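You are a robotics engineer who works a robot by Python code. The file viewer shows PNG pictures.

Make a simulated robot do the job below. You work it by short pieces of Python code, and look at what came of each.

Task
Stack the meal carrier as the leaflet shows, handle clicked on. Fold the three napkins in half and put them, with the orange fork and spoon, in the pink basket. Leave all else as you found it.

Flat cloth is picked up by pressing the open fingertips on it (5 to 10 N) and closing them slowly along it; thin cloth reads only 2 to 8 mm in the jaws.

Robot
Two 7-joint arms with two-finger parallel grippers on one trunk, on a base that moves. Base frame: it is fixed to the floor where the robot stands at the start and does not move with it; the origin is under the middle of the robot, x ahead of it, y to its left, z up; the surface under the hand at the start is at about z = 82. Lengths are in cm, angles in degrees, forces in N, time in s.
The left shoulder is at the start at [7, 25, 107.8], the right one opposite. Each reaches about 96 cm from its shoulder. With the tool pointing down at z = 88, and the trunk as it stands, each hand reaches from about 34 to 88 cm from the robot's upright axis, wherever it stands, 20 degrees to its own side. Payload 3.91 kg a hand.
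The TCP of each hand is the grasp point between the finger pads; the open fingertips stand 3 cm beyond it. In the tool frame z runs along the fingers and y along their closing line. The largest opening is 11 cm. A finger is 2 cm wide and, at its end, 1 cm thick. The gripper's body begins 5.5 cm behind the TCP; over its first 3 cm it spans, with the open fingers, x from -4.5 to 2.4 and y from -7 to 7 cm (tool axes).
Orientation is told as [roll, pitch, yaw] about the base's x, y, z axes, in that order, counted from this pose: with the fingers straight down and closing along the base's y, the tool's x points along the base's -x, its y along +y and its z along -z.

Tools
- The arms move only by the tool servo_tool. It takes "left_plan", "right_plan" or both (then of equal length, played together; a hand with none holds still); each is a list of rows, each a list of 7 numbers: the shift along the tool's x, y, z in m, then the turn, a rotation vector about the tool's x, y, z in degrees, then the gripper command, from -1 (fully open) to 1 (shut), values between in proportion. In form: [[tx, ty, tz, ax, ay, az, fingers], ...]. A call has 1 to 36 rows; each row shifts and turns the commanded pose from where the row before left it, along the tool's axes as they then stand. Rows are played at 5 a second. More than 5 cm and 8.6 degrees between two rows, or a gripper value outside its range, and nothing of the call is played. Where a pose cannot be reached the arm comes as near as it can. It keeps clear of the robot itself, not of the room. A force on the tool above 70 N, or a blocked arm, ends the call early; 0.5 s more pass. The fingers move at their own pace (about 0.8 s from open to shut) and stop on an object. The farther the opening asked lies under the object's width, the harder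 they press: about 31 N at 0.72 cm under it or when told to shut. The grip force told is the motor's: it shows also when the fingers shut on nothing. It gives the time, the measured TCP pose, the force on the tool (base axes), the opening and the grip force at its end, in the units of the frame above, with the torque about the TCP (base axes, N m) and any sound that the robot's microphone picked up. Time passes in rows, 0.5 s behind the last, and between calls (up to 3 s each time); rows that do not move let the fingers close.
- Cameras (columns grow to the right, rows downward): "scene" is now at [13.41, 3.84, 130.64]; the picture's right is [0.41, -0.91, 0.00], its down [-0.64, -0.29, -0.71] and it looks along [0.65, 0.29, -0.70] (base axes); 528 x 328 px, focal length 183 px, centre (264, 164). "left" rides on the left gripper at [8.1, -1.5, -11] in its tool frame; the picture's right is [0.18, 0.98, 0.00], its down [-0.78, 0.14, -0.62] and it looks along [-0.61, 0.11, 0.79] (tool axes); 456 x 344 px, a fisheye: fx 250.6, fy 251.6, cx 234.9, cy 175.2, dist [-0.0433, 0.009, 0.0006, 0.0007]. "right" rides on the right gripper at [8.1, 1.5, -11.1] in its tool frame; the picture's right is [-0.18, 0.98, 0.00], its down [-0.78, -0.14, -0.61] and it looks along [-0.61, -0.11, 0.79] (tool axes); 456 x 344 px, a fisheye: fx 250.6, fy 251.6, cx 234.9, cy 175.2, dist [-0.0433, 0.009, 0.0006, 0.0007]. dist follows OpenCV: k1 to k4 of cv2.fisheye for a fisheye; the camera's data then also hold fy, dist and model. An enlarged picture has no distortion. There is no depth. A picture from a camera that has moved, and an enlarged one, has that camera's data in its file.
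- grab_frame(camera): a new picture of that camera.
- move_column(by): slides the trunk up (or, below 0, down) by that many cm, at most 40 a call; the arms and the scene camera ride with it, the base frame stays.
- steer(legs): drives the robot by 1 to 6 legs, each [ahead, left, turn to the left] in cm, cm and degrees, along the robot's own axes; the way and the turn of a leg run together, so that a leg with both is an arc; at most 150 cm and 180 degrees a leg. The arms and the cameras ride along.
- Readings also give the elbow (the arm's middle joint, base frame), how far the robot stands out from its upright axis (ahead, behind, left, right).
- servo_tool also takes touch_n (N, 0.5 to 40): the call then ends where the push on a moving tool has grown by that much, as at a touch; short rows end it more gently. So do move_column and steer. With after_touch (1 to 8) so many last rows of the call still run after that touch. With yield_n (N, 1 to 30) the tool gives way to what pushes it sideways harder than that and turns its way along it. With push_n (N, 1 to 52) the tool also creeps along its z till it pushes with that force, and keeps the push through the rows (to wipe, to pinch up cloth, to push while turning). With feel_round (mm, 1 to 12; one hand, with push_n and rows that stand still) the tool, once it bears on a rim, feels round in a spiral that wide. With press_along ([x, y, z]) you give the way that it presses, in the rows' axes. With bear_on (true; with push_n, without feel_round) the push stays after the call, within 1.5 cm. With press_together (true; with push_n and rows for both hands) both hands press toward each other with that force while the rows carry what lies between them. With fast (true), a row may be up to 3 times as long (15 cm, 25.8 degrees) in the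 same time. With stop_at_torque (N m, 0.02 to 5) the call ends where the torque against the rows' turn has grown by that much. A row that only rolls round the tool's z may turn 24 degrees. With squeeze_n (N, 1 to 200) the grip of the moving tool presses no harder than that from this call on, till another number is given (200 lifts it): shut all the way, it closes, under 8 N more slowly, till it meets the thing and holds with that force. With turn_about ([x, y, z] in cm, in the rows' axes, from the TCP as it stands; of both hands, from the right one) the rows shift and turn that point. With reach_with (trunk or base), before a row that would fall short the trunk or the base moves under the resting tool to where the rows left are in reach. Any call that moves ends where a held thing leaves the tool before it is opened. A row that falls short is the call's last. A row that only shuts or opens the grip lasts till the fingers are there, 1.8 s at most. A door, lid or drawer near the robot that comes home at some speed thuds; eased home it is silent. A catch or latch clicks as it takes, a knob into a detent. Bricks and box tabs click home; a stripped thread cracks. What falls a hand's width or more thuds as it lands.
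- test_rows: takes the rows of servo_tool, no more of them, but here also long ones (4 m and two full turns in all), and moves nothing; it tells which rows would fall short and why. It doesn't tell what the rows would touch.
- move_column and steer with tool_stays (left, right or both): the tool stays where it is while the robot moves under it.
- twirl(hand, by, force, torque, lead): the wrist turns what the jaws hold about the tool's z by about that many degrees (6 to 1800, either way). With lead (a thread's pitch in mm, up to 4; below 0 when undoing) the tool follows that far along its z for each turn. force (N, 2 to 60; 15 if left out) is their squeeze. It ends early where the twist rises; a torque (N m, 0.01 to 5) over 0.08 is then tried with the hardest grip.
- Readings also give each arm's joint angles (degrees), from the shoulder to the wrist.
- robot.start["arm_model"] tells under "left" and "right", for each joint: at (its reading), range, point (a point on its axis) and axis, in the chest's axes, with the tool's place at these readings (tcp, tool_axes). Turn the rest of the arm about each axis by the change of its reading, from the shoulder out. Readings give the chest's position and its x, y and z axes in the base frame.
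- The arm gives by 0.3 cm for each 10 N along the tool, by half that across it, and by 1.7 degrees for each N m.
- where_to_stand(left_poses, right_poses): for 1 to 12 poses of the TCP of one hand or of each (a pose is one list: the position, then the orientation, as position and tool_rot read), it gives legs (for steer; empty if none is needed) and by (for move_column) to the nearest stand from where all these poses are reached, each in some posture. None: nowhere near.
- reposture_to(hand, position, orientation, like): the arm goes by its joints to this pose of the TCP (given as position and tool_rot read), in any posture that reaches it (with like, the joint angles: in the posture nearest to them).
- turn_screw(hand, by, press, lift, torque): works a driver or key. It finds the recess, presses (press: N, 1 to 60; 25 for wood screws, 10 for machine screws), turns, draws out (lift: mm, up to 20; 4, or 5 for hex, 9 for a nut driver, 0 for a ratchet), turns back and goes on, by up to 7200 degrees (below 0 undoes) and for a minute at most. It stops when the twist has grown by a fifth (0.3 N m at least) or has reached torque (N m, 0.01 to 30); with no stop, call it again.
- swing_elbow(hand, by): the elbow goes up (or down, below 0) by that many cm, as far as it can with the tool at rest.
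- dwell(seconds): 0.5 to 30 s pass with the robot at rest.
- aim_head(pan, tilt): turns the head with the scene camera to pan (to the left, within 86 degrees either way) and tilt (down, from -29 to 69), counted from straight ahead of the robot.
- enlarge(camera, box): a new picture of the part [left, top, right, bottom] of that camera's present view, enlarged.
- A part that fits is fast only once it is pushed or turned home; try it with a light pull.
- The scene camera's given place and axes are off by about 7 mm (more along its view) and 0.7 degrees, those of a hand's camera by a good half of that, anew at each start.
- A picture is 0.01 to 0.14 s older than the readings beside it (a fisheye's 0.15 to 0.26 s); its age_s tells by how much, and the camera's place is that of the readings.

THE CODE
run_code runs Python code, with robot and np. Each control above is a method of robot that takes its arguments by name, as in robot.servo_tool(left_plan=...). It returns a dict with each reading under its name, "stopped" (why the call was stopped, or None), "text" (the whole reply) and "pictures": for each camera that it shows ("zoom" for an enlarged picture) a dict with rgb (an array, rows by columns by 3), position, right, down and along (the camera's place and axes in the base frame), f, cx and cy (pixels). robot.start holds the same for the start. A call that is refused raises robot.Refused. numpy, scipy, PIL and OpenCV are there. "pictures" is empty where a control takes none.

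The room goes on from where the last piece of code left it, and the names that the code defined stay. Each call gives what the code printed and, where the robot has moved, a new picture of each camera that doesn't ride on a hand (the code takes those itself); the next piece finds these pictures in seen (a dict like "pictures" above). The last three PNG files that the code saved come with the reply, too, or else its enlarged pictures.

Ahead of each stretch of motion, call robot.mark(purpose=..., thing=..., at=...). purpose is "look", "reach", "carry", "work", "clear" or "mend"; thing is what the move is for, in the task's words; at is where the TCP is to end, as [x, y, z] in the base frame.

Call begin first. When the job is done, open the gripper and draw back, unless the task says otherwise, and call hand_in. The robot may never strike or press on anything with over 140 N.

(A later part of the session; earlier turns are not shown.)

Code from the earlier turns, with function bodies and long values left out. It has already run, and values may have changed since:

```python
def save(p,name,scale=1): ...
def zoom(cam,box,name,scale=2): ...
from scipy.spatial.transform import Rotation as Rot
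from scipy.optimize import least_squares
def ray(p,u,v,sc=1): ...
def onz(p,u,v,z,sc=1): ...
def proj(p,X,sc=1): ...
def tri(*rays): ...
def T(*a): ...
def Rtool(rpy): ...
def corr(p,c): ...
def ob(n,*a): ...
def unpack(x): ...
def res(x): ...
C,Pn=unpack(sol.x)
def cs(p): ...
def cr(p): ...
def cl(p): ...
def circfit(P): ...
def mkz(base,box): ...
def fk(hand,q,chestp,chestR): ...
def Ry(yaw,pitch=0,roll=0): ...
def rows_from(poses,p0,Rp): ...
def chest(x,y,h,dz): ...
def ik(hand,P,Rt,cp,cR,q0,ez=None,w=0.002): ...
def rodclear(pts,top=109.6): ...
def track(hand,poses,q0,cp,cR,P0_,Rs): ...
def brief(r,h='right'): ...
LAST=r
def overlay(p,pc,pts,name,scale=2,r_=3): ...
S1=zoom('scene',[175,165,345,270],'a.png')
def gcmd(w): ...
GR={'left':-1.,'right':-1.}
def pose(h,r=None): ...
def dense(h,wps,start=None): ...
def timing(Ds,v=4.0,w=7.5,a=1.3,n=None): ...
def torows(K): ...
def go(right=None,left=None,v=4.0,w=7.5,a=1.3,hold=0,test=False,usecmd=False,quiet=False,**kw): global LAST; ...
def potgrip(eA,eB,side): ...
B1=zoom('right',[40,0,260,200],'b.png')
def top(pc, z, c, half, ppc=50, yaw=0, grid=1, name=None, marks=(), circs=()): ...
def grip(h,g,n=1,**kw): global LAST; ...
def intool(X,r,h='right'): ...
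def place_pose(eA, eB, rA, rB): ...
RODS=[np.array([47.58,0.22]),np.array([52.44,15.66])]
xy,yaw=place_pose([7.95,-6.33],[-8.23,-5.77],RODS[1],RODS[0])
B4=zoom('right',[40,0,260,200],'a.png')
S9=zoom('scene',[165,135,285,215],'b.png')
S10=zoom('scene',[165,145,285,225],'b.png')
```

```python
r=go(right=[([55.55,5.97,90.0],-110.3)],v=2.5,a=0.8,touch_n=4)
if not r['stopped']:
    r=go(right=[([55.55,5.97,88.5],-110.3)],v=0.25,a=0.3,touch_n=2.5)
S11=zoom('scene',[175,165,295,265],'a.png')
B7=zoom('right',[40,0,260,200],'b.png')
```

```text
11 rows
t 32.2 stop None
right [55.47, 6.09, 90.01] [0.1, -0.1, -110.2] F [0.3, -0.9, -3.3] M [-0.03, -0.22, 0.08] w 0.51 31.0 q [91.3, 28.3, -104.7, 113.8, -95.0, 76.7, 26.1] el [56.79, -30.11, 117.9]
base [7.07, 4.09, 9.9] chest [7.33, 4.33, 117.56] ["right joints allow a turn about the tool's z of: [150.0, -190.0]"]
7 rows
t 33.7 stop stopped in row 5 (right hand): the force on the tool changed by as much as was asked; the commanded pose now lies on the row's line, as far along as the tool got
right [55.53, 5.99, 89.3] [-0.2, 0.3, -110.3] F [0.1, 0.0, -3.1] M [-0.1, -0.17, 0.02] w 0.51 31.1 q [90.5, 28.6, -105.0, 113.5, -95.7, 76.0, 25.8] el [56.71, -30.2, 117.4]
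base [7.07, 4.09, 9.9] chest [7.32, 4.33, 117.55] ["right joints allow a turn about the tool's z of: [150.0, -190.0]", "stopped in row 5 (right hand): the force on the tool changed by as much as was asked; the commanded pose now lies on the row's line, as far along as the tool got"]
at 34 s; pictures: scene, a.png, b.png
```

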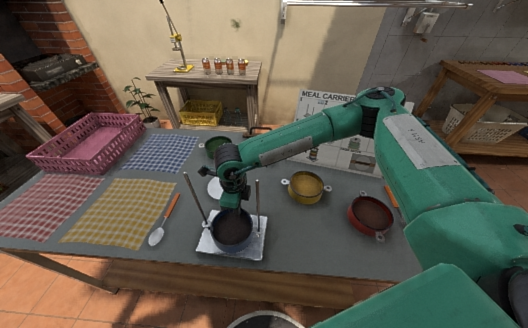

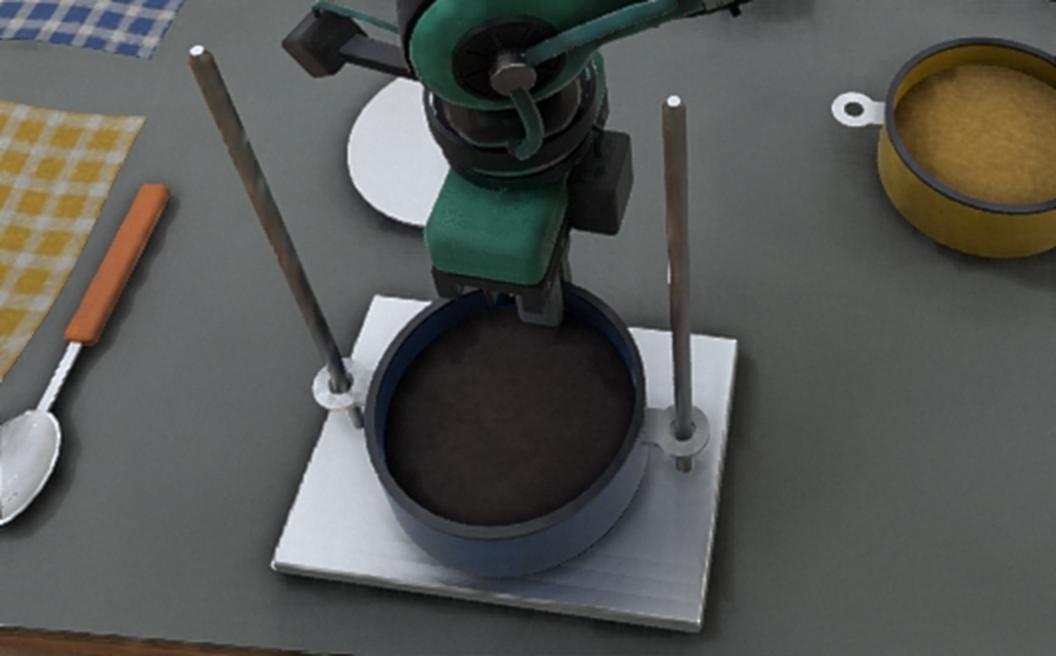

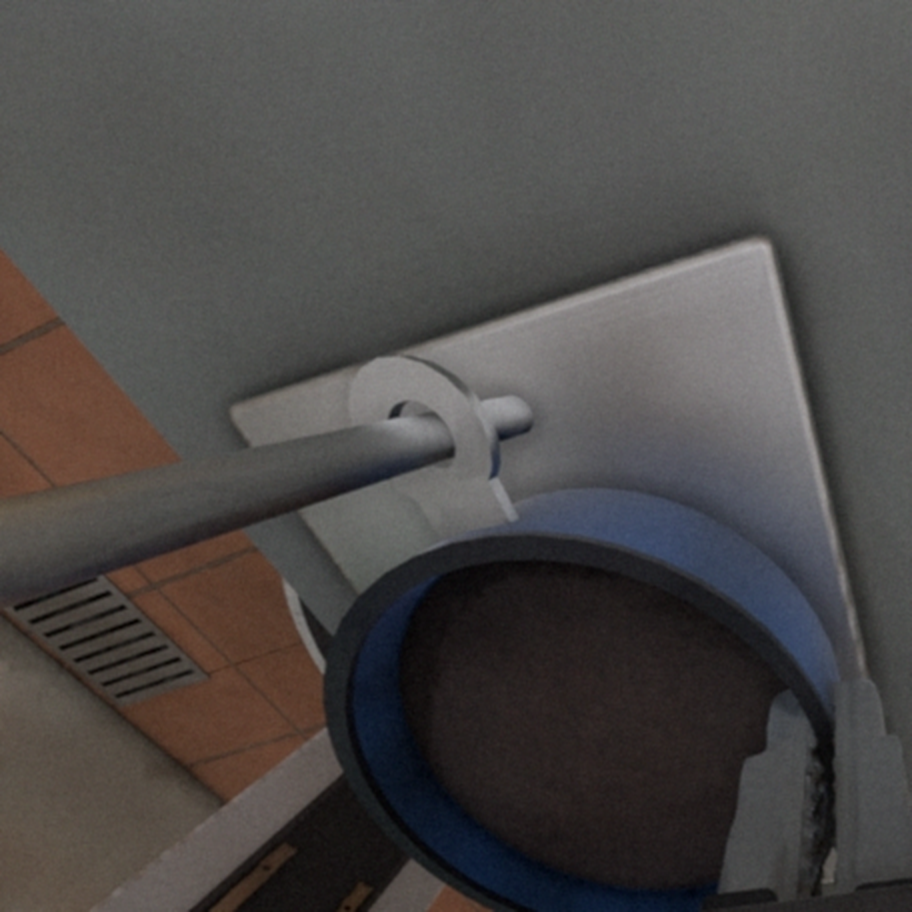

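```python
p,e=pose('right')
r=go(right=[(p-[0,0,0.22],[0,0,e[2]])],hold=1)
```

```text
2 rows
t 34.2 stop None
right [55.53, 6.0, 89.29] [-0.2, 0.3, -110.3] F [1.1, 0.7, 0.0] M [-0.17, -0.19, 0.02] w 0.51 30.8 q [90.4, 28.6, -104.9, 113.5, -95.7, 75.9, 25.8] el [56.71, -30.2, 117.4]
base [7.07, 4.09, 9.9] chest [7.29, 4.32, 117.57] ["right joints allow a turn about the tool's z of: [150.0, -190.0]"]
at 34 s; pictures: scene
```

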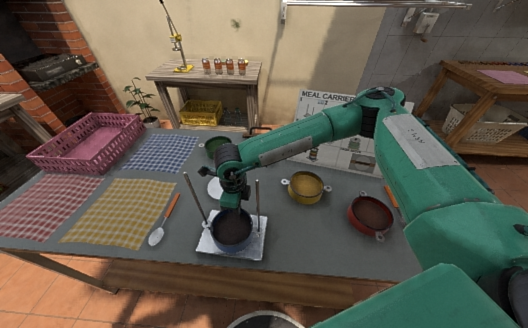

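```python
robot.mark(purpose='clear',thing='blue pot',at=[55.6,6,94])
r=grip('right',gcmd(2.0),2)
c,gW,yW=potgrip(np.array([93.4,-11.85]),np.array([77.9,-7.25]),-1);print(c,gW,yW)
robot.mark(purpose='reach',thing='white pot',at=[*gW,88.05])
r=go(right=[([55.55,6.0,93.0],-110.3),([66,3,96.5],-90),([*gW,94],yW)])
S12=zoom('scene',[175,165,295,265],'a.png')
W1=zoom('right',[40,0,260,200],'b.png')
```

```text
t 35.0 stop None
right [55.54, 5.98, 89.21] [-0.2, -0.3, -110.3] F [-0.4, -0.1, 2.1] M [-0.02, 0.09, 0.02] w 2.02 0.4 q [90.4, 28.3, -105.1, 113.2, -95.5, 76.3, 25.7] el [56.78, -30.08, 117.39]
base [7.07, 4.09, 9.9] chest [7.26, 4.33, 117.57] ["right joints allow a turn about the tool's z of: [150.0, -190.0]"]
[85.65 -9.55] [87.4  -3.66] -16.529529743638548
17 rows
t 38.9 stop None
right [87.39, -3.73, 93.98] [0.2, -0.4, -16.6] F [-0.5, 0.4, 0.1] M [-0.04, -0.07, 0.0] w 2.02 0.1 q [90.1, 22.9, -98.3, 53.7, -85.3, 82.9, -122.9] el [57.6, -26.29, 117.3]
base [7.07, 4.09, 9.9] chest [7.35, 4.31, 117.51] ["right joints allow a turn about the tool's z of: [290.0, -40.0]"]
at 39 s; pictures: scene, a.png, b.png
```

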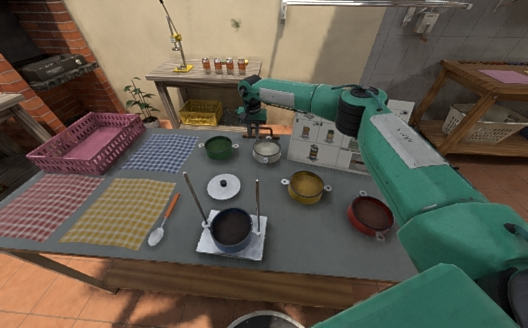

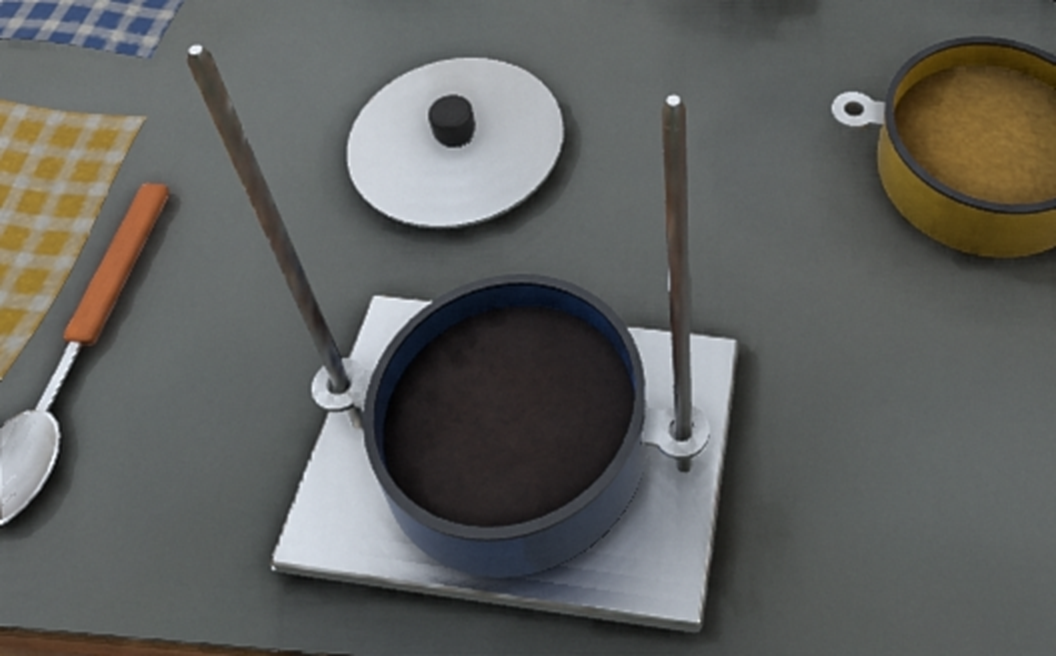

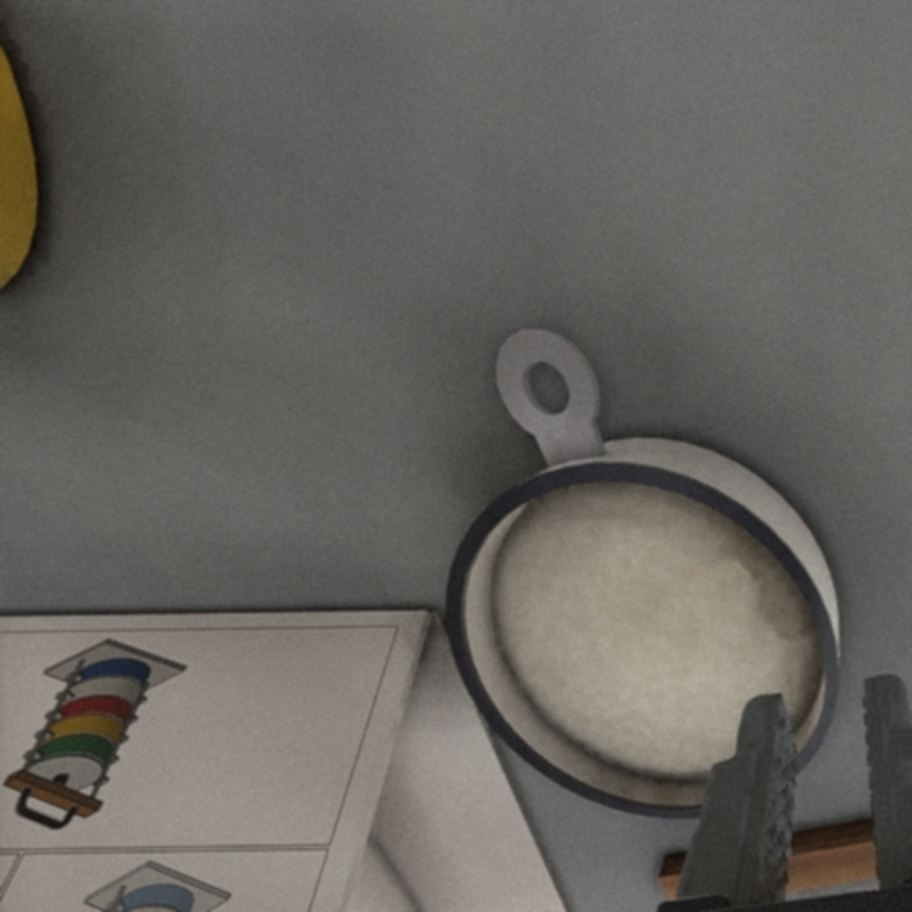

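```python
from scipy.ndimage import map_coordinates,uniform_filter1d
def sample(pc,X):
    m=proj(pc,X.reshape(-1,3))-.5
    return np.stack([map_coordinates(pc['rgb'][...,k].astype(float),[m[:,1],m[:,0]],order=1,cval=np.nan) for k in range(3)],-1).reshape(*X.shape[:-1],3)
def rimfit(pc,c,z,skipdir,skip=(-55,35)):
    c=np.array(c[:2],float)
    for it in range(3):
        an=np.radians(skipdir+np.arange(skip[1],360+skip[0],5));rs=np.arange(5.3,7.0,.02)
        X=np.stack([c[0]+np.cos(an)[:,None]*rs,c[1]+np.sin(an)[:,None]*rs,z+0*an[:,None]*rs],-1)
        I=sample(pc,X);ok=~np.isnan(I).any((1,2));I=I[ok];an=an[ok]
        col=np.median(I[:,36:48].reshape(-1,3),0)
        D=np.minimum(np.linalg.norm(I-col,axis=2),25);S_=uniform_filter1d(D,27,axis=1,mode='nearest')
        rr=rs[S_.argmin(1)];P=np.c_[c[0]+np.cos(an)*rr,c[1]+np.sin(an)*rr]
        s=least_squares(lambda x:np.linalg.norm(P-x[:2],axis=1)-x[2],[*c,6.14],loss='cauchy',f_scale=.04);c=s.x[:2]
    return c,s.x[2],float(np.median(np.abs(s.fun)))
print('blue check',rimfit(cr(B1),[47.55,-15.55],86.55,-16,(-70,35)))
for z_ in(86.4,86.55,86.7):
    c,rad,e_=rimfit(cr(W1),[85.65,-9.55],z_,73.5,(-70,35));ear=onz(cr(W1),547,388,z_-.95,2)
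    print(z_,c,rad,e_,ear,np.linalg.norm(ear[:2]-c),np.degrees(np.arctan2(*(c-ear[:2])[::-1])))
print(circfit([onz(cr(W1),u,v,86.55,2) for u,v in[(446,610),(464,534),(515,486),(600,462),(700,482),(778,537),(839,680),(478,712),(560,783),(660,815)]]))
print('tips now',onz(cs(S12),195,50,109.5,2),onz(cs(S12),673,101,109.5,2),' before',onz(cs(S1),59,51,109.5,2),onz(cs(S1),510,99,109.5,2))
```

```text
blue check (array([ 47.65, -15.59]), np.float64(6.0842098513667375), 0.016044197878053446)
86.4 [85.62 -9.6 ] 6.074000997219789 0.013778441444928902 [77.88 -7.24 85.45] 8.091029337558876 -16.985678454845925
86.55 [85.58 -9.52] 6.018877693659776 0.01979025772850651 [77.9  -7.18 85.6 ] 8.027622271297993 -16.967514643081184
86.7 [85.53 -9.44] 5.9726796144027405 0.014841953638287997 [77.92 -7.12 85.75] 7.956426936589234 -16.948018890607614
(array([85.56, -9.51]), np.float64(6.311101785822386))
tips now [ 52.24  15.53 109.5 ] [ 47.35   0.11 109.5 ]  before [ 52.26  15.53 109.5 ] [ 47.37   0.1  109.5 ]
at 39 s; pictures: none, as the robot has not moved
```

```python
r=go(right=[([87.40,-3.76,87.9],-16.8)],touch_n=5)
if not r['stopped']:
    r=grip('right',1,2);GW=LAST
    W2=zoom('right',[40,0,260,200],'a.png')
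    robot.mark(purpose='carry',thing='white pot',at=[55.6,6.0,94.1])
    p,e=pose('right')
    r=go(right=[(p+[0,0,3],e)],a=0.6)
    W3=zoom('right',[40,0,260,200],'b.png')
```

```text
5 rows
t 41.8 stop None
right [87.35, -3.72, 87.97] [-0.1, 0.1, -16.7] F [-0.3, 0.1, -0.2] M [-0.01, -0.03, 0.01] w 2.02 0.1 q [85.4, 21.5, -99.0, 50.8, -86.5, 78.9, -124.1] el [57.6, -25.41, 114.2]
base [7.07, 4.09, 9.9] chest [7.37, 4.33, 117.51] ["right joints allow a turn about the tool's z of: [300.0, -40.0]"]
t 42.5 stop None
right [87.34, -3.68, 87.97] [0.0, 0.2, -16.7] F [0.1, -0.6, 0.7] M [0.09, 0.08, 0.03] w 0.51 31.4 q [85.4, 21.4, -99.0, 50.7, -86.5, 78.9, -124.1] el [57.6, -25.3, 114.19]
base [7.07, 4.09, 9.9] chest [7.37, 4.33, 117.51] ["right joints allow a turn about the tool's z of: [300.0, -40.0]"]
5 rows
t 43.8 stop None
right [87.34, -3.75, 90.94] [0.2, 0.2, -16.6] F [0.1, -0.2, -2.7] M [0.2, -0.04, 0.0] w 0.51 31.1 q [87.6, 22.4, -98.3, 52.5, -85.9, 81.1, -123.5] el [57.62, -26.02, 115.68]
base [7.07, 4.09, 9.9] chest [7.4, 4.31, 117.51] ["right joints allow a turn about the tool's z of: [300.0, -40.0]"]
at 44 s; pictures: scene, a.png, b.png
```

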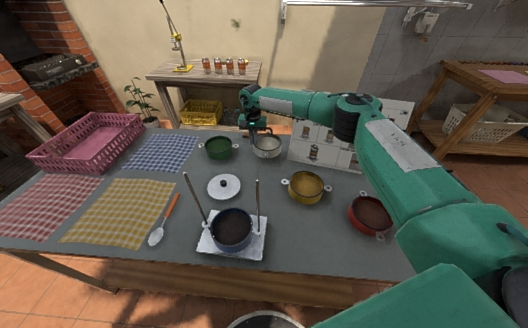

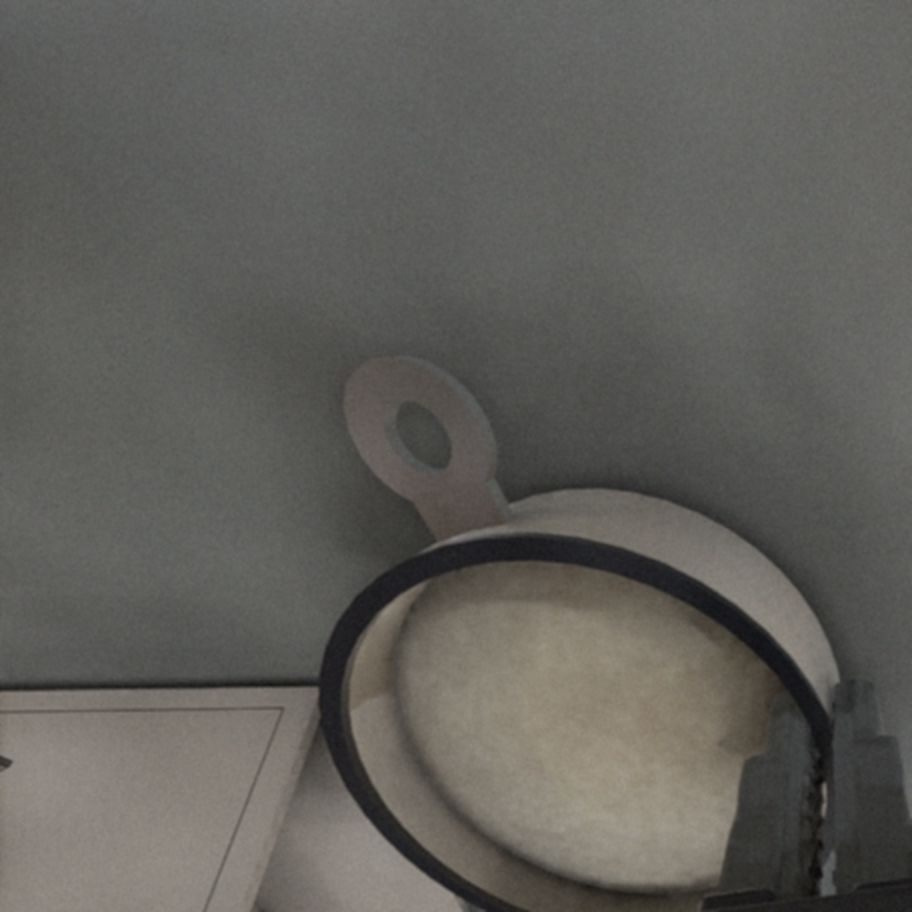

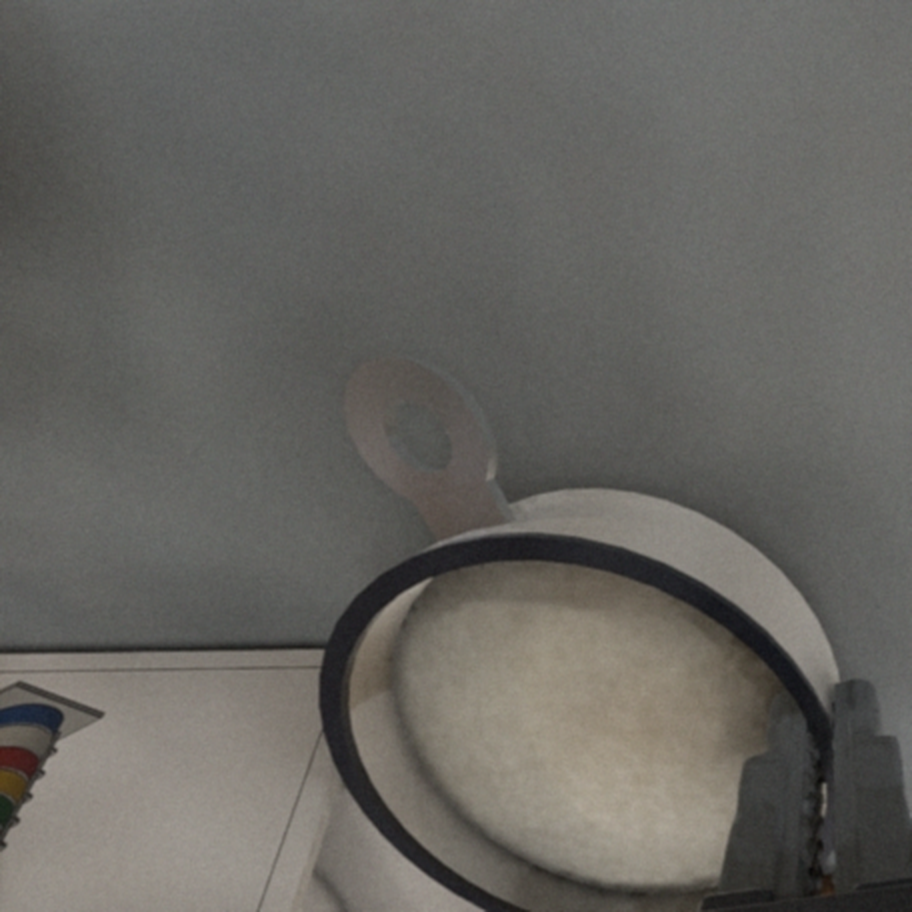

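```python
r=go(right=[([84.5,-1.5,100],-28),([70,3,114],-82),([58.5,5.4,117],-108),([55.56,5.98,113.3],-110.3)],v=3.2,w=6.5,a=0.9,hold=1)
W4=zoom('right',[40,0,260,200],'a.png')
S13=zoom('scene',[165,135,285,215],'b.png')
```

```text
22 rows
t 48.5 stop None
right [55.69, 6.16, 113.3] [0.0, -0.2, -110.8] F [0.1, 0.0, -3.1] M [-0.06, -0.15, 0.0] w 0.51 31.1 q [114.6, 29.0, -95.4, 110.3, -67.6, 89.1, 20.8] el [53.5, -31.02, 132.4]
base [7.07, 4.09, 9.9] chest [7.31, 4.33, 117.53] ["right joints allow a turn about the tool's z of: [190.0, -200.0]"]
at 49 s; pictures: scene, a.png, b.png
```

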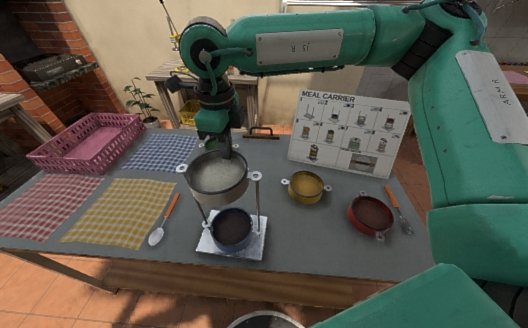

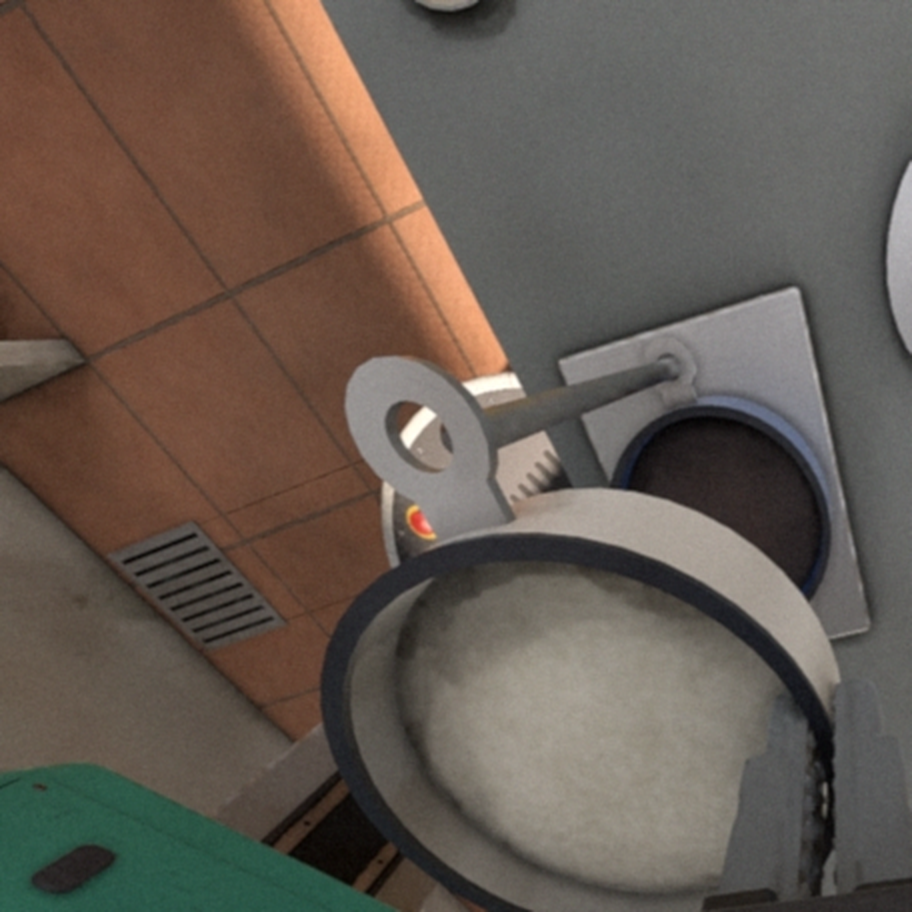

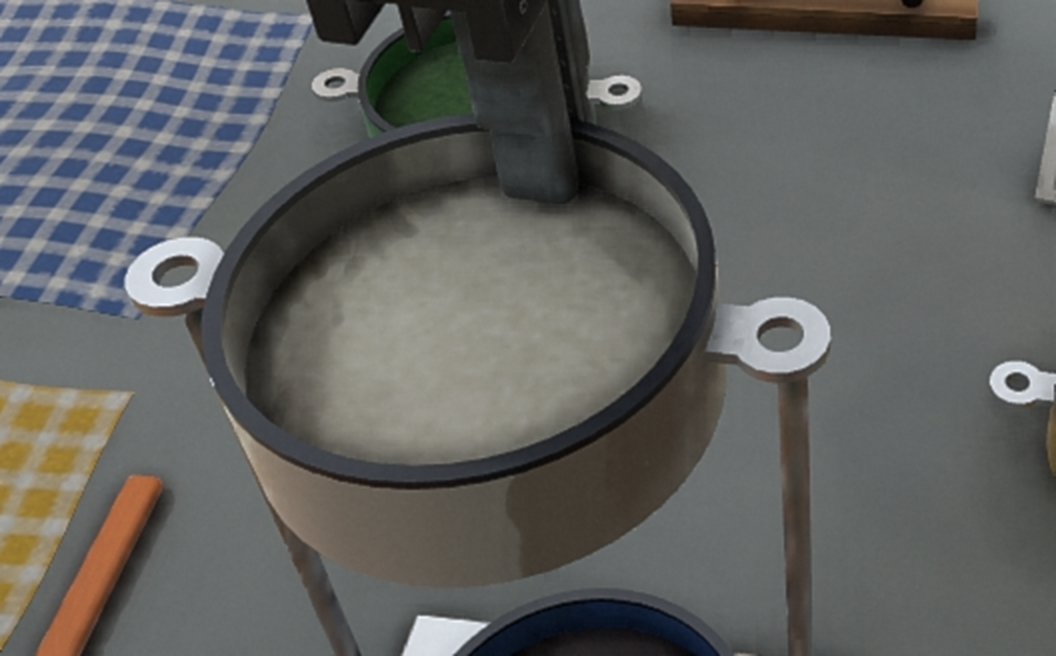

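```python
def earsoff(S_,uvL,uvR,r=None,dz=2.62):
    z=(r or LAST)['right_position'][2]-dz
    a_,b_=onz(cs(S_),*uvL,z,2),onz(cs(S_),*uvR,z,2)
    print('ears',a_,b_,'len',round(np.linalg.norm(a_-b_),2),'off L',a_[:2]-TIPS[0],'off R',b_[:2]-TIPS[1])
    return a_,b_
TIPS=[np.array([52.25,15.53]),np.array([47.36,0.11])]
earsoff(S10,(227,297),(796,358),{'right_position':[0,0,109.42]})
earsoff(S13,(175,271),(780,333))
r=go(right=[([55.53,5.96,112.75],-110.3)],a=0.6,hold=1)
S14=zoom('scene',[165,135,285,215],'b.png')
```

```text
ears [ 52.19  15.5  106.8 ] [ 47.37   0.06 106.8 ] len 16.17 off L [-0.06 -0.03] off R [ 0.01 -0.05]
ears [ 52.51  15.74 110.68] [ 47.67   0.35 110.68] len 16.13 off L [0.26 0.21] off R [0.31 0.24]
3 rows
t 49.3 stop None
right [55.58, 6.0, 112.73] [0.0, 0.1, -110.2] F [0.0, 0.1, -2.9] M [-0.07, -0.16, 0.0] w 0.51 30.4 q [114.1, 29.4, -95.5, 111.1, -68.3, 88.5, 20.6] el [53.62, -31.33, 132.01]
base [7.07, 4.09, 9.9] chest [7.3, 4.32, 117.53] ["right joints allow a turn about the tool's z of: [190.0, -190.0]"]
at 49 s; pictures: scene, b.png
```

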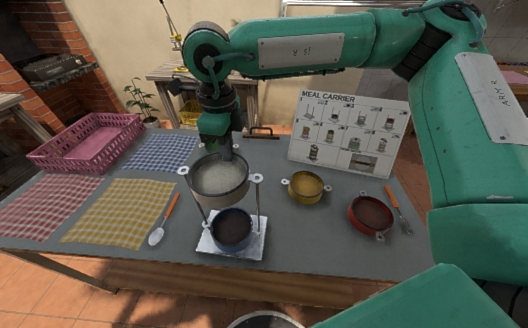

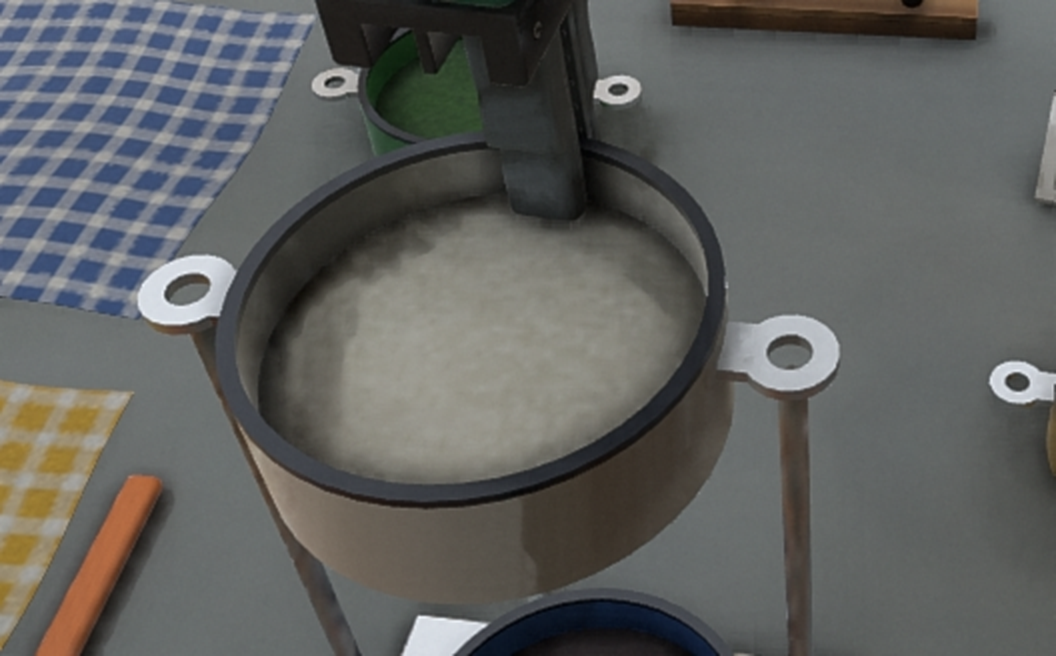

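```python
earsoff(S14,(188,289),(790,351))
r=go(right=[([55.50,5.97,112.0],-110.3),([55.50,5.97,94.8],-110.3)],v=2.0,a=0.5,touch_n=3.5)
if not r['stopped']:
    r=go(right=[([55.52,5.98,93.0],-110.3)],v=0.25,a=0.3,touch_n=3)
S15=zoom('scene',[175,165,295,265],'a.png')
```

```text
ears [ 52.37  15.54 110.11] [ 47.53   0.11 110.11] len 16.17 off L [0.12 0.01] off R [0.17 0.  ]
13 rows
t 57.1 stop None
right [55.42, 5.89, 94.79] [0.1, -0.1, -110.2] F [1.1, 0.2, -2.3] M [-0.1, -0.15, 0.06] w 0.5 30.8 q [100.2, 28.2, -107.2, 115.2, -87.2, 75.2, 25.5] el [56.31, -30.09, 123.4]
base [7.07, 4.09, 9.9] chest [7.32, 4.33, 117.52] ["right joints allow a turn about the tool's z of: [150.0, -190.0]"]
8 rows
t 59.2 stop stopped in row 8 (right hand): the force on the tool changed by as much as was asked; the commanded pose now lies on the row's line, as far along as the tool got
right [55.48, 6.04, 93.58] [0.1, 0.0, -110.3] F [-0.2, 0.1, -1.9] M [0.03, -0.16, -0.02] w 0.51 30.9 q [99.0, 27.9, -107.8, 114.8, -88.5, 74.4, 25.8] el [56.49, -29.81, 122.61]
base [7.07, 4.09, 9.9] chest [7.31, 4.33, 117.52] ["right joints allow a turn about the tool's z of: [150.0, -190.0]", "stopped in row 8 (right hand): the force on the tool changed by as much as was asked; the commanded pose now lies on the row's line, as far along as the tool got"]
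at 59 s; pictures: scene, a.png
```

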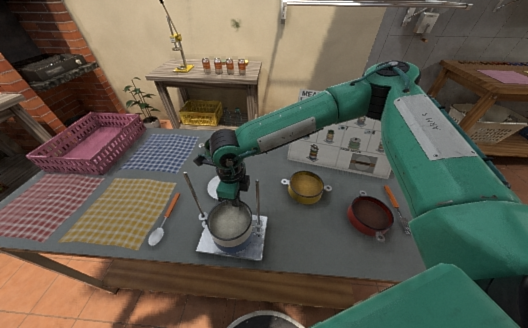

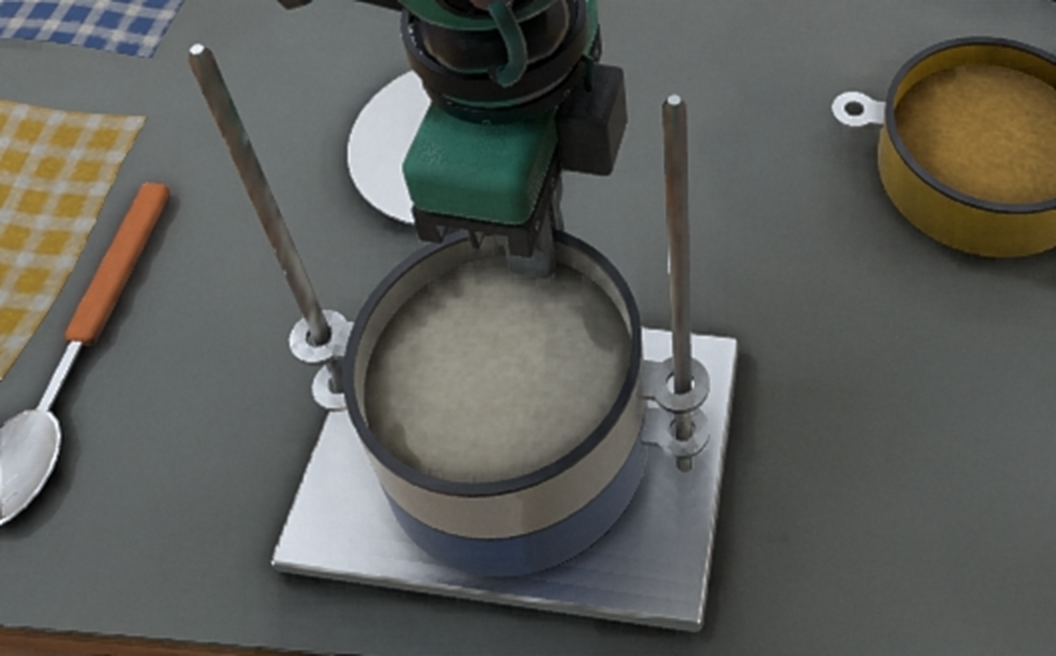

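```python
def release(w=2.0,dz=0.08,h='right'):
    global LAST
    g0=GR[h];g=gcmd(w)
    LAST=robot.servo_tool(**{h+'_plan':[[0,0,dz/100,0,0,0,g0],[0,0,0,0,0,0,g],[0,0,0,0,0,0,g]]});GR[h]=g;brief(LAST,h)
robot.mark(purpose='clear',thing='white pot',at=[55.6,6,97.5])
release()
c,gR,yR=potgrip(np.array([55.25,-38.95]),np.array([39.55,-35.1]),-1);print(c,gR,yR)
robot.mark(purpose='reach',thing='red pot',at=[*gR,88.05])
r=go(right=[([55.55,6.0,96.5],-110.3),([60,2.5,98],-108),([59,-10,97.5],-90),([*gR,94],yR)])
S16=zoom('scene',[175,165,295,265],'a.png')
D1=zoom('right',[40,0,260,200],'b.png')
```

```text
t 60.0 stop None
right [55.44, 5.99, 93.51] [0.0, -0.1, -110.3] F [-1.5, -0.4, 2.4] M [0.0, 0.03, 0.03] w 2.02 0.7 q [98.9, 27.9, -107.8, 114.7, -88.5, 74.4, 25.6] el [56.49, -29.9, 122.61]
base [7.07, 4.09, 9.9] chest [7.26, 4.32, 117.52] ["right joints allow a turn about the tool's z of: [150.0, -190.0]"]
[ 47.4  -37.03] [ 48.86 -31.06] -13.77834972789124
19 rows
t 64.7 stop None
right [48.99, -31.01, 93.86] [0.1, 0.3, -13.8] F [0.1, 0.1, 0.2] M [0.0, 0.01, 0.0] w 2.02 0.1 q [100.8, 93.7, -109.4, 135.2, -96.4, 84.4, -114.3] el [24.61, -58.8, 116.81]
base [7.07, 4.09, 9.9] chest [7.19, 4.16, 117.53] ["right joints allow a turn about the tool's z of: [280.0, -50.0]"]
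at 65 s; pictures: scene, a.png, b.png
```

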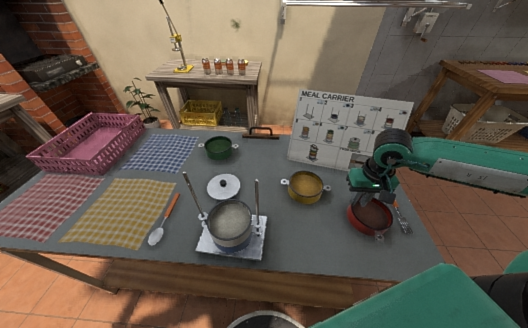

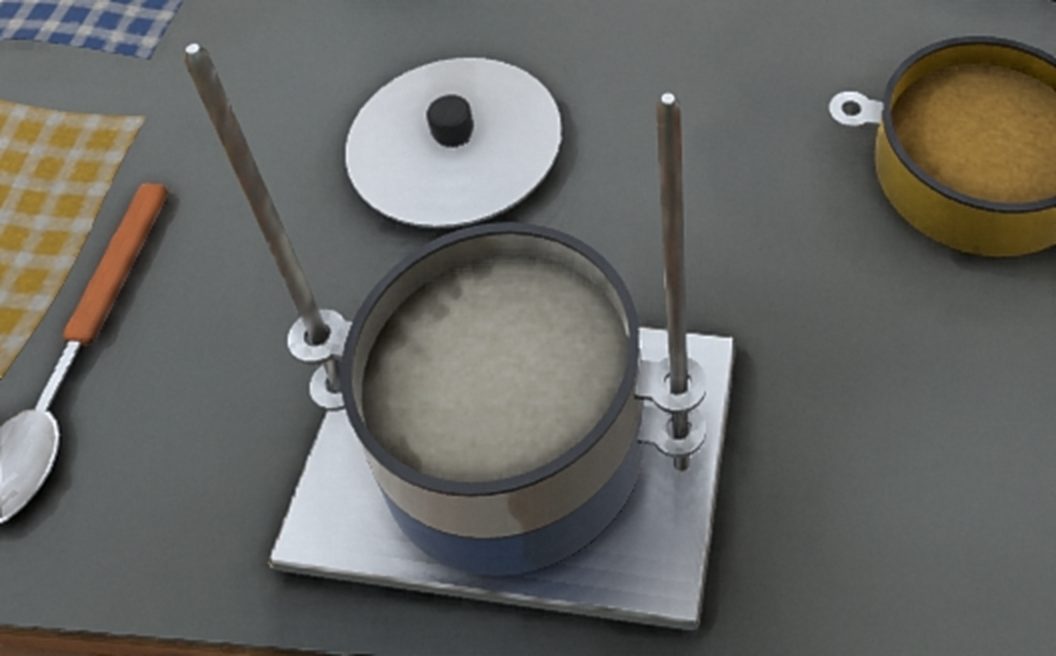

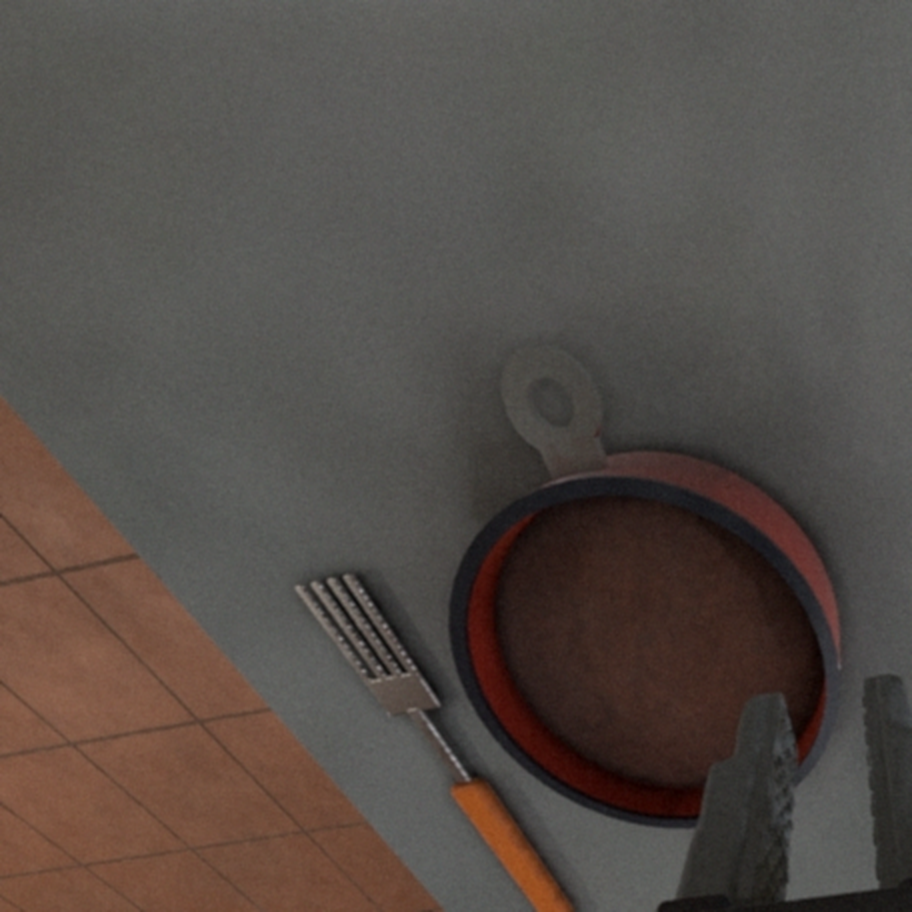

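```python
def potfit(pc,c0,uv,skipdir):
    best=[]
    for z_ in(86.3,86.55,86.8):
        c,rad,e_=rimfit(pc,c0,z_,skipdir,(-70,35));ear=onz(pc,*uv,z_-.95,2)
        print(z_,c,round(rad,3),round(e_,3),ear,round(np.linalg.norm(ear[:2]-c),3),round(np.degrees(np.arctan2(*(c-ear[:2])[::-1])),2))
potfit(cr(D1),[47.4,-37.03],(549,402),76)
print('fork',onz(cr(D1),467,783,82.7,2),onz(cr(D1),325,581,82.2,2))
```

```text
86.3 [ 47.73 -37.14] 6.142 0.018 [ 39.78 -35.18  85.35] 8.193 -13.82
86.55 [ 47.65 -37.01] 6.052 0.014 [ 39.8  -35.08  85.6 ] 8.079 -13.82
86.8 [ 47.56 -36.87] 5.978 0.014 [ 39.82 -34.98  85.85] 7.969 -13.73
fork [ 49.6  -49.65  82.7 ] [ 40.49 -47.85  82.2 ]
at 65 s; pictures: none, as the robot has not moved
```

```python
def pickpot(c,dirdeg,zr,name,at):
    global GW
    n=np.radians(dirdeg);g=np.array(c)+6.1*np.array([np.cos(n),np.sin(n)])
    r=go(right=[([*g,zr+1.5],dirdeg-90)],touch_n=5)
    if r['stopped']: return
    r=grip('right',1,2);GW=LAST
    robot.mark(purpose='carry',thing=name,at=at)
    p,e=pose('right')
    r=go(right=[(p+[0,0,3],e)],a=0.6)
    return zoom('right',[40,0,260,200],'a.png')
D2=pickpot([47.67,-37.04],76.2,86.48,'red pot',[55.5,6,97.9])
```

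```text
5 rows
t 67.6 stop None
right [49.16, -31.2, 88.03] [-0.1, -0.2, -13.8] F [0.0, 0.1, 0.6] M [-0.01, 0.01, 0.0] w 2.02 0.1 q [93.9, 91.5, -113.8, 132.8, -104.2, 75.5, -113.0] el [25.88, -58.6, 116.8]
base [7.07, 4.09, 9.9] chest [7.18, 4.16, 117.53] ["right joints allow a turn about the tool's z of: [280.0, -50.0]"]
t 68.3 stop None
right [49.14, -31.16, 88.01] [-0.1, -0.1, -13.9] F [-0.5, 0.3, 0.3] M [-0.02, -0.08, -0.06] w 0.51 30.5 q [93.8, 91.4, -113.8, 132.9, -104.2, 75.5, -112.8] el [26.0, -58.61, 116.8]
base [7.07, 4.09, 9.9] chest [7.19, 4.16, 117.53] ["right joints allow a turn about the tool's z of: [280.0, -50.0]"]
5 rows
t 69.7 stop None
right [49.14, -31.19, 91.01] [0.3, -0.1, -13.9] F [-0.3, 0.2, -1.7] M [0.09, -0.04, -0.07] w 0.51 30.6 q [95.8, 93.0, -110.1, 134.2, -100.3, 79.7, -114.1] el [24.89, -58.81, 116.9]
base [7.07, 4.09, 9.9] chest [7.21, 4.14, 117.53] ["right joints allow a turn about the tool's z of: [280.0, -50.0]"]
at 70 s; pictures: scene, a.png
```

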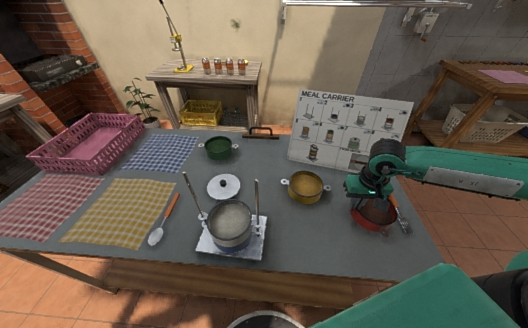

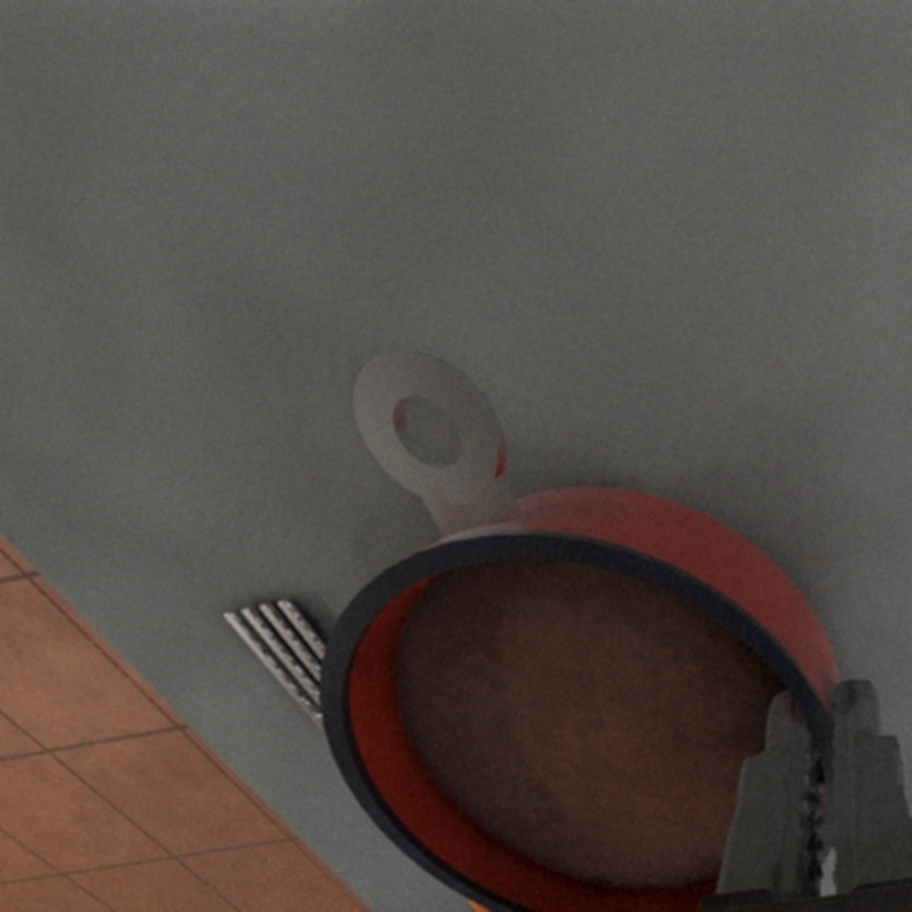

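```python
r=go(right=[([50.5,-29,103],-30),([54,-16,117],-78),([55.4,-6,118.6],-102),([55.55,4,118.2],-109.7),([55.53,6.0,113.1],-109.7)],v=3.2,w=6.5,a=0.9,hold=1)
D4=zoom('right',[40,0,260,200],'a.png')
S17=zoom('scene',[165,135,285,215],'b.png')
```

```text
25 rows
t 75.6 stop None
right [55.36, 6.21, 112.9] [0.3, -0.4, -109.3] F [0.0, -0.2, -3.5] M [-0.03, -0.2, 0.01] w 0.48 31.4 q [120.5, 28.0, -102.4, 111.0, -64.4, 83.7, 17.7] el [52.1, -30.6, 135.5]
base [7.07, 4.09, 9.9] chest [7.31, 4.33, 117.48] ["right joints allow a turn about the tool's z of: [190.0, -190.0]"]
at 76 s; pictures: scene, a.png, b.png
```

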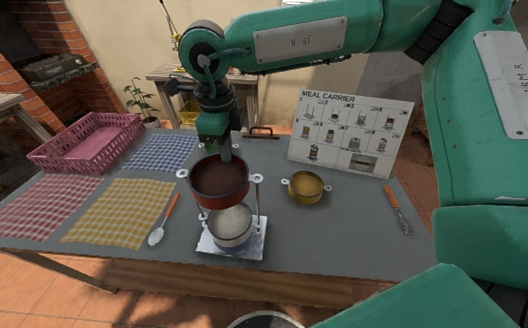

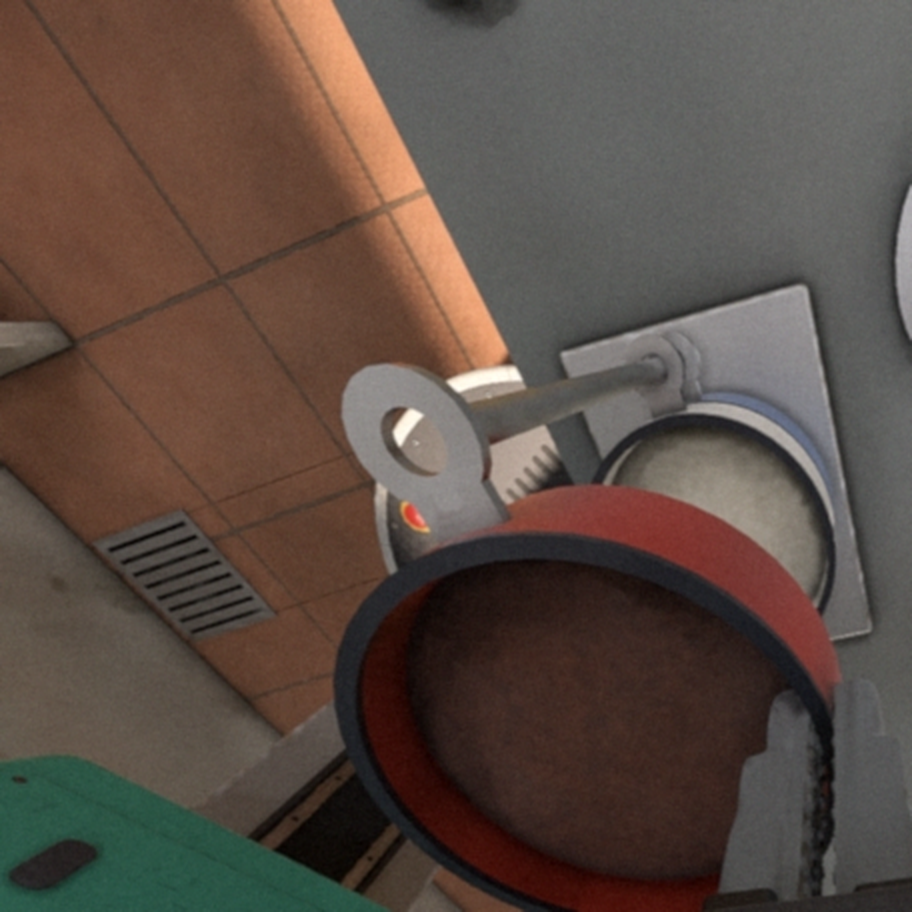

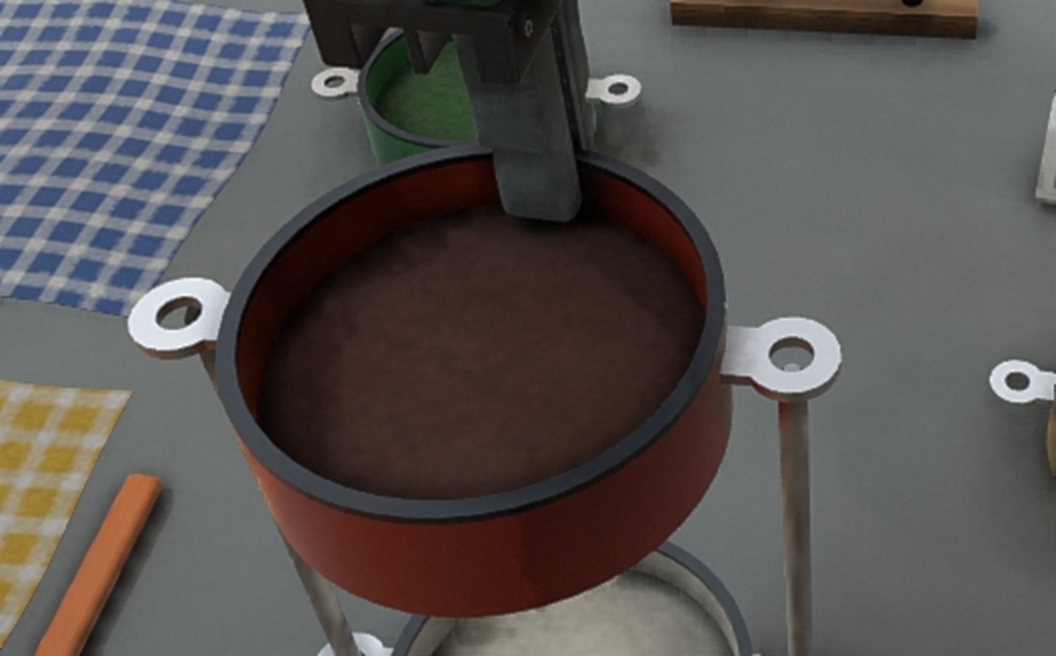

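```python
def posefit(hp,earH,rimH,sp,earL,earR,rimS,c0,yaw0):
    def model(x):
        Rm=Rot.from_euler('xyz',x[3:6],degrees=True).as_matrix()
        a=np.radians(np.arange(0,360,.5));ring=np.c_[6.39*np.cos(a),6.39*np.sin(a),0*a]@Rm.T+x[:3]
        ears=np.array([[0,8.09,-1.0],[0,-8.09,-1.0]])@Rm.T+x[:3]
        return ring,ears
    def f(x):
        ring,ears=model(x);e=list((proj(hp,ears[0],2)[0]-earH))
        pr=proj(hp,ring,2);e+=[np.sqrt(((pr-q)**2).sum(1).min()+.5) for q in rimH]
        e+=list(proj(sp,ears[0]+x[6:9],2)[0]-earL)+list(proj(sp,ears[1]+x[6:9],2)[0]-earR)
        pr=proj(sp,ring+x[6:9],2);e+=[np.sqrt(((pr-q)**2).sum(1).min()+.5) for q in rimS]
        return e+list(x[6:9]/.06)
    s=least_squares(f,[*c0,0,0,yaw0,0,0,0],diff_step=1e-4);ring,ears=model(s.x)
    print('c',s.x[:3],'rot',s.x[3:6],'d',s.x[6:9],'rms',np.sqrt(np.mean(s.fun**2)).round(1));print(' ears',ears[0],ears[1]);return s.x,ears
xb=posefit(cr(B4),(422,435),[(324,690),(347,612),(420,551),(520,533),(640,552),(760,622),(362,810),(445,880)],cs(S9),(183,276),(790,329),[(214,318),(723,270),(420,483),(300,453),(600,430),(300,180),(680,172)],[50,7.8,111.9],-17)
xr=posefit(cr(D4),(414,440),[(334,690),(360,598),(430,548),(520,533),(640,552),(760,622),(370,805),(450,878)],cs(S17),(179,314),(791,353),[(216,355),(725,295),(440,521),(300,495),(600,463),(300,212),(680,196)],[50,7.8,111.2],-17)
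```

```text
c [ 50.     7.85 111.89] rot [ -0.32   0.51 -16.67] d [ 0.12  0.01 -0.11] rms 2.1
 ears [ 52.31  15.59 110.84] [ 47.67   0.09 110.93]
c [ 49.53   8.   111.12] rot [ -0.85  -0.67 -14.68] d [ 0.01 -0.05 -0.15] rms 2.4
 ears [ 51.59  15.81 110.  ] [ 47.49   0.16 110.24]
at 76 s; pictures: none, as the robot has not moved
```

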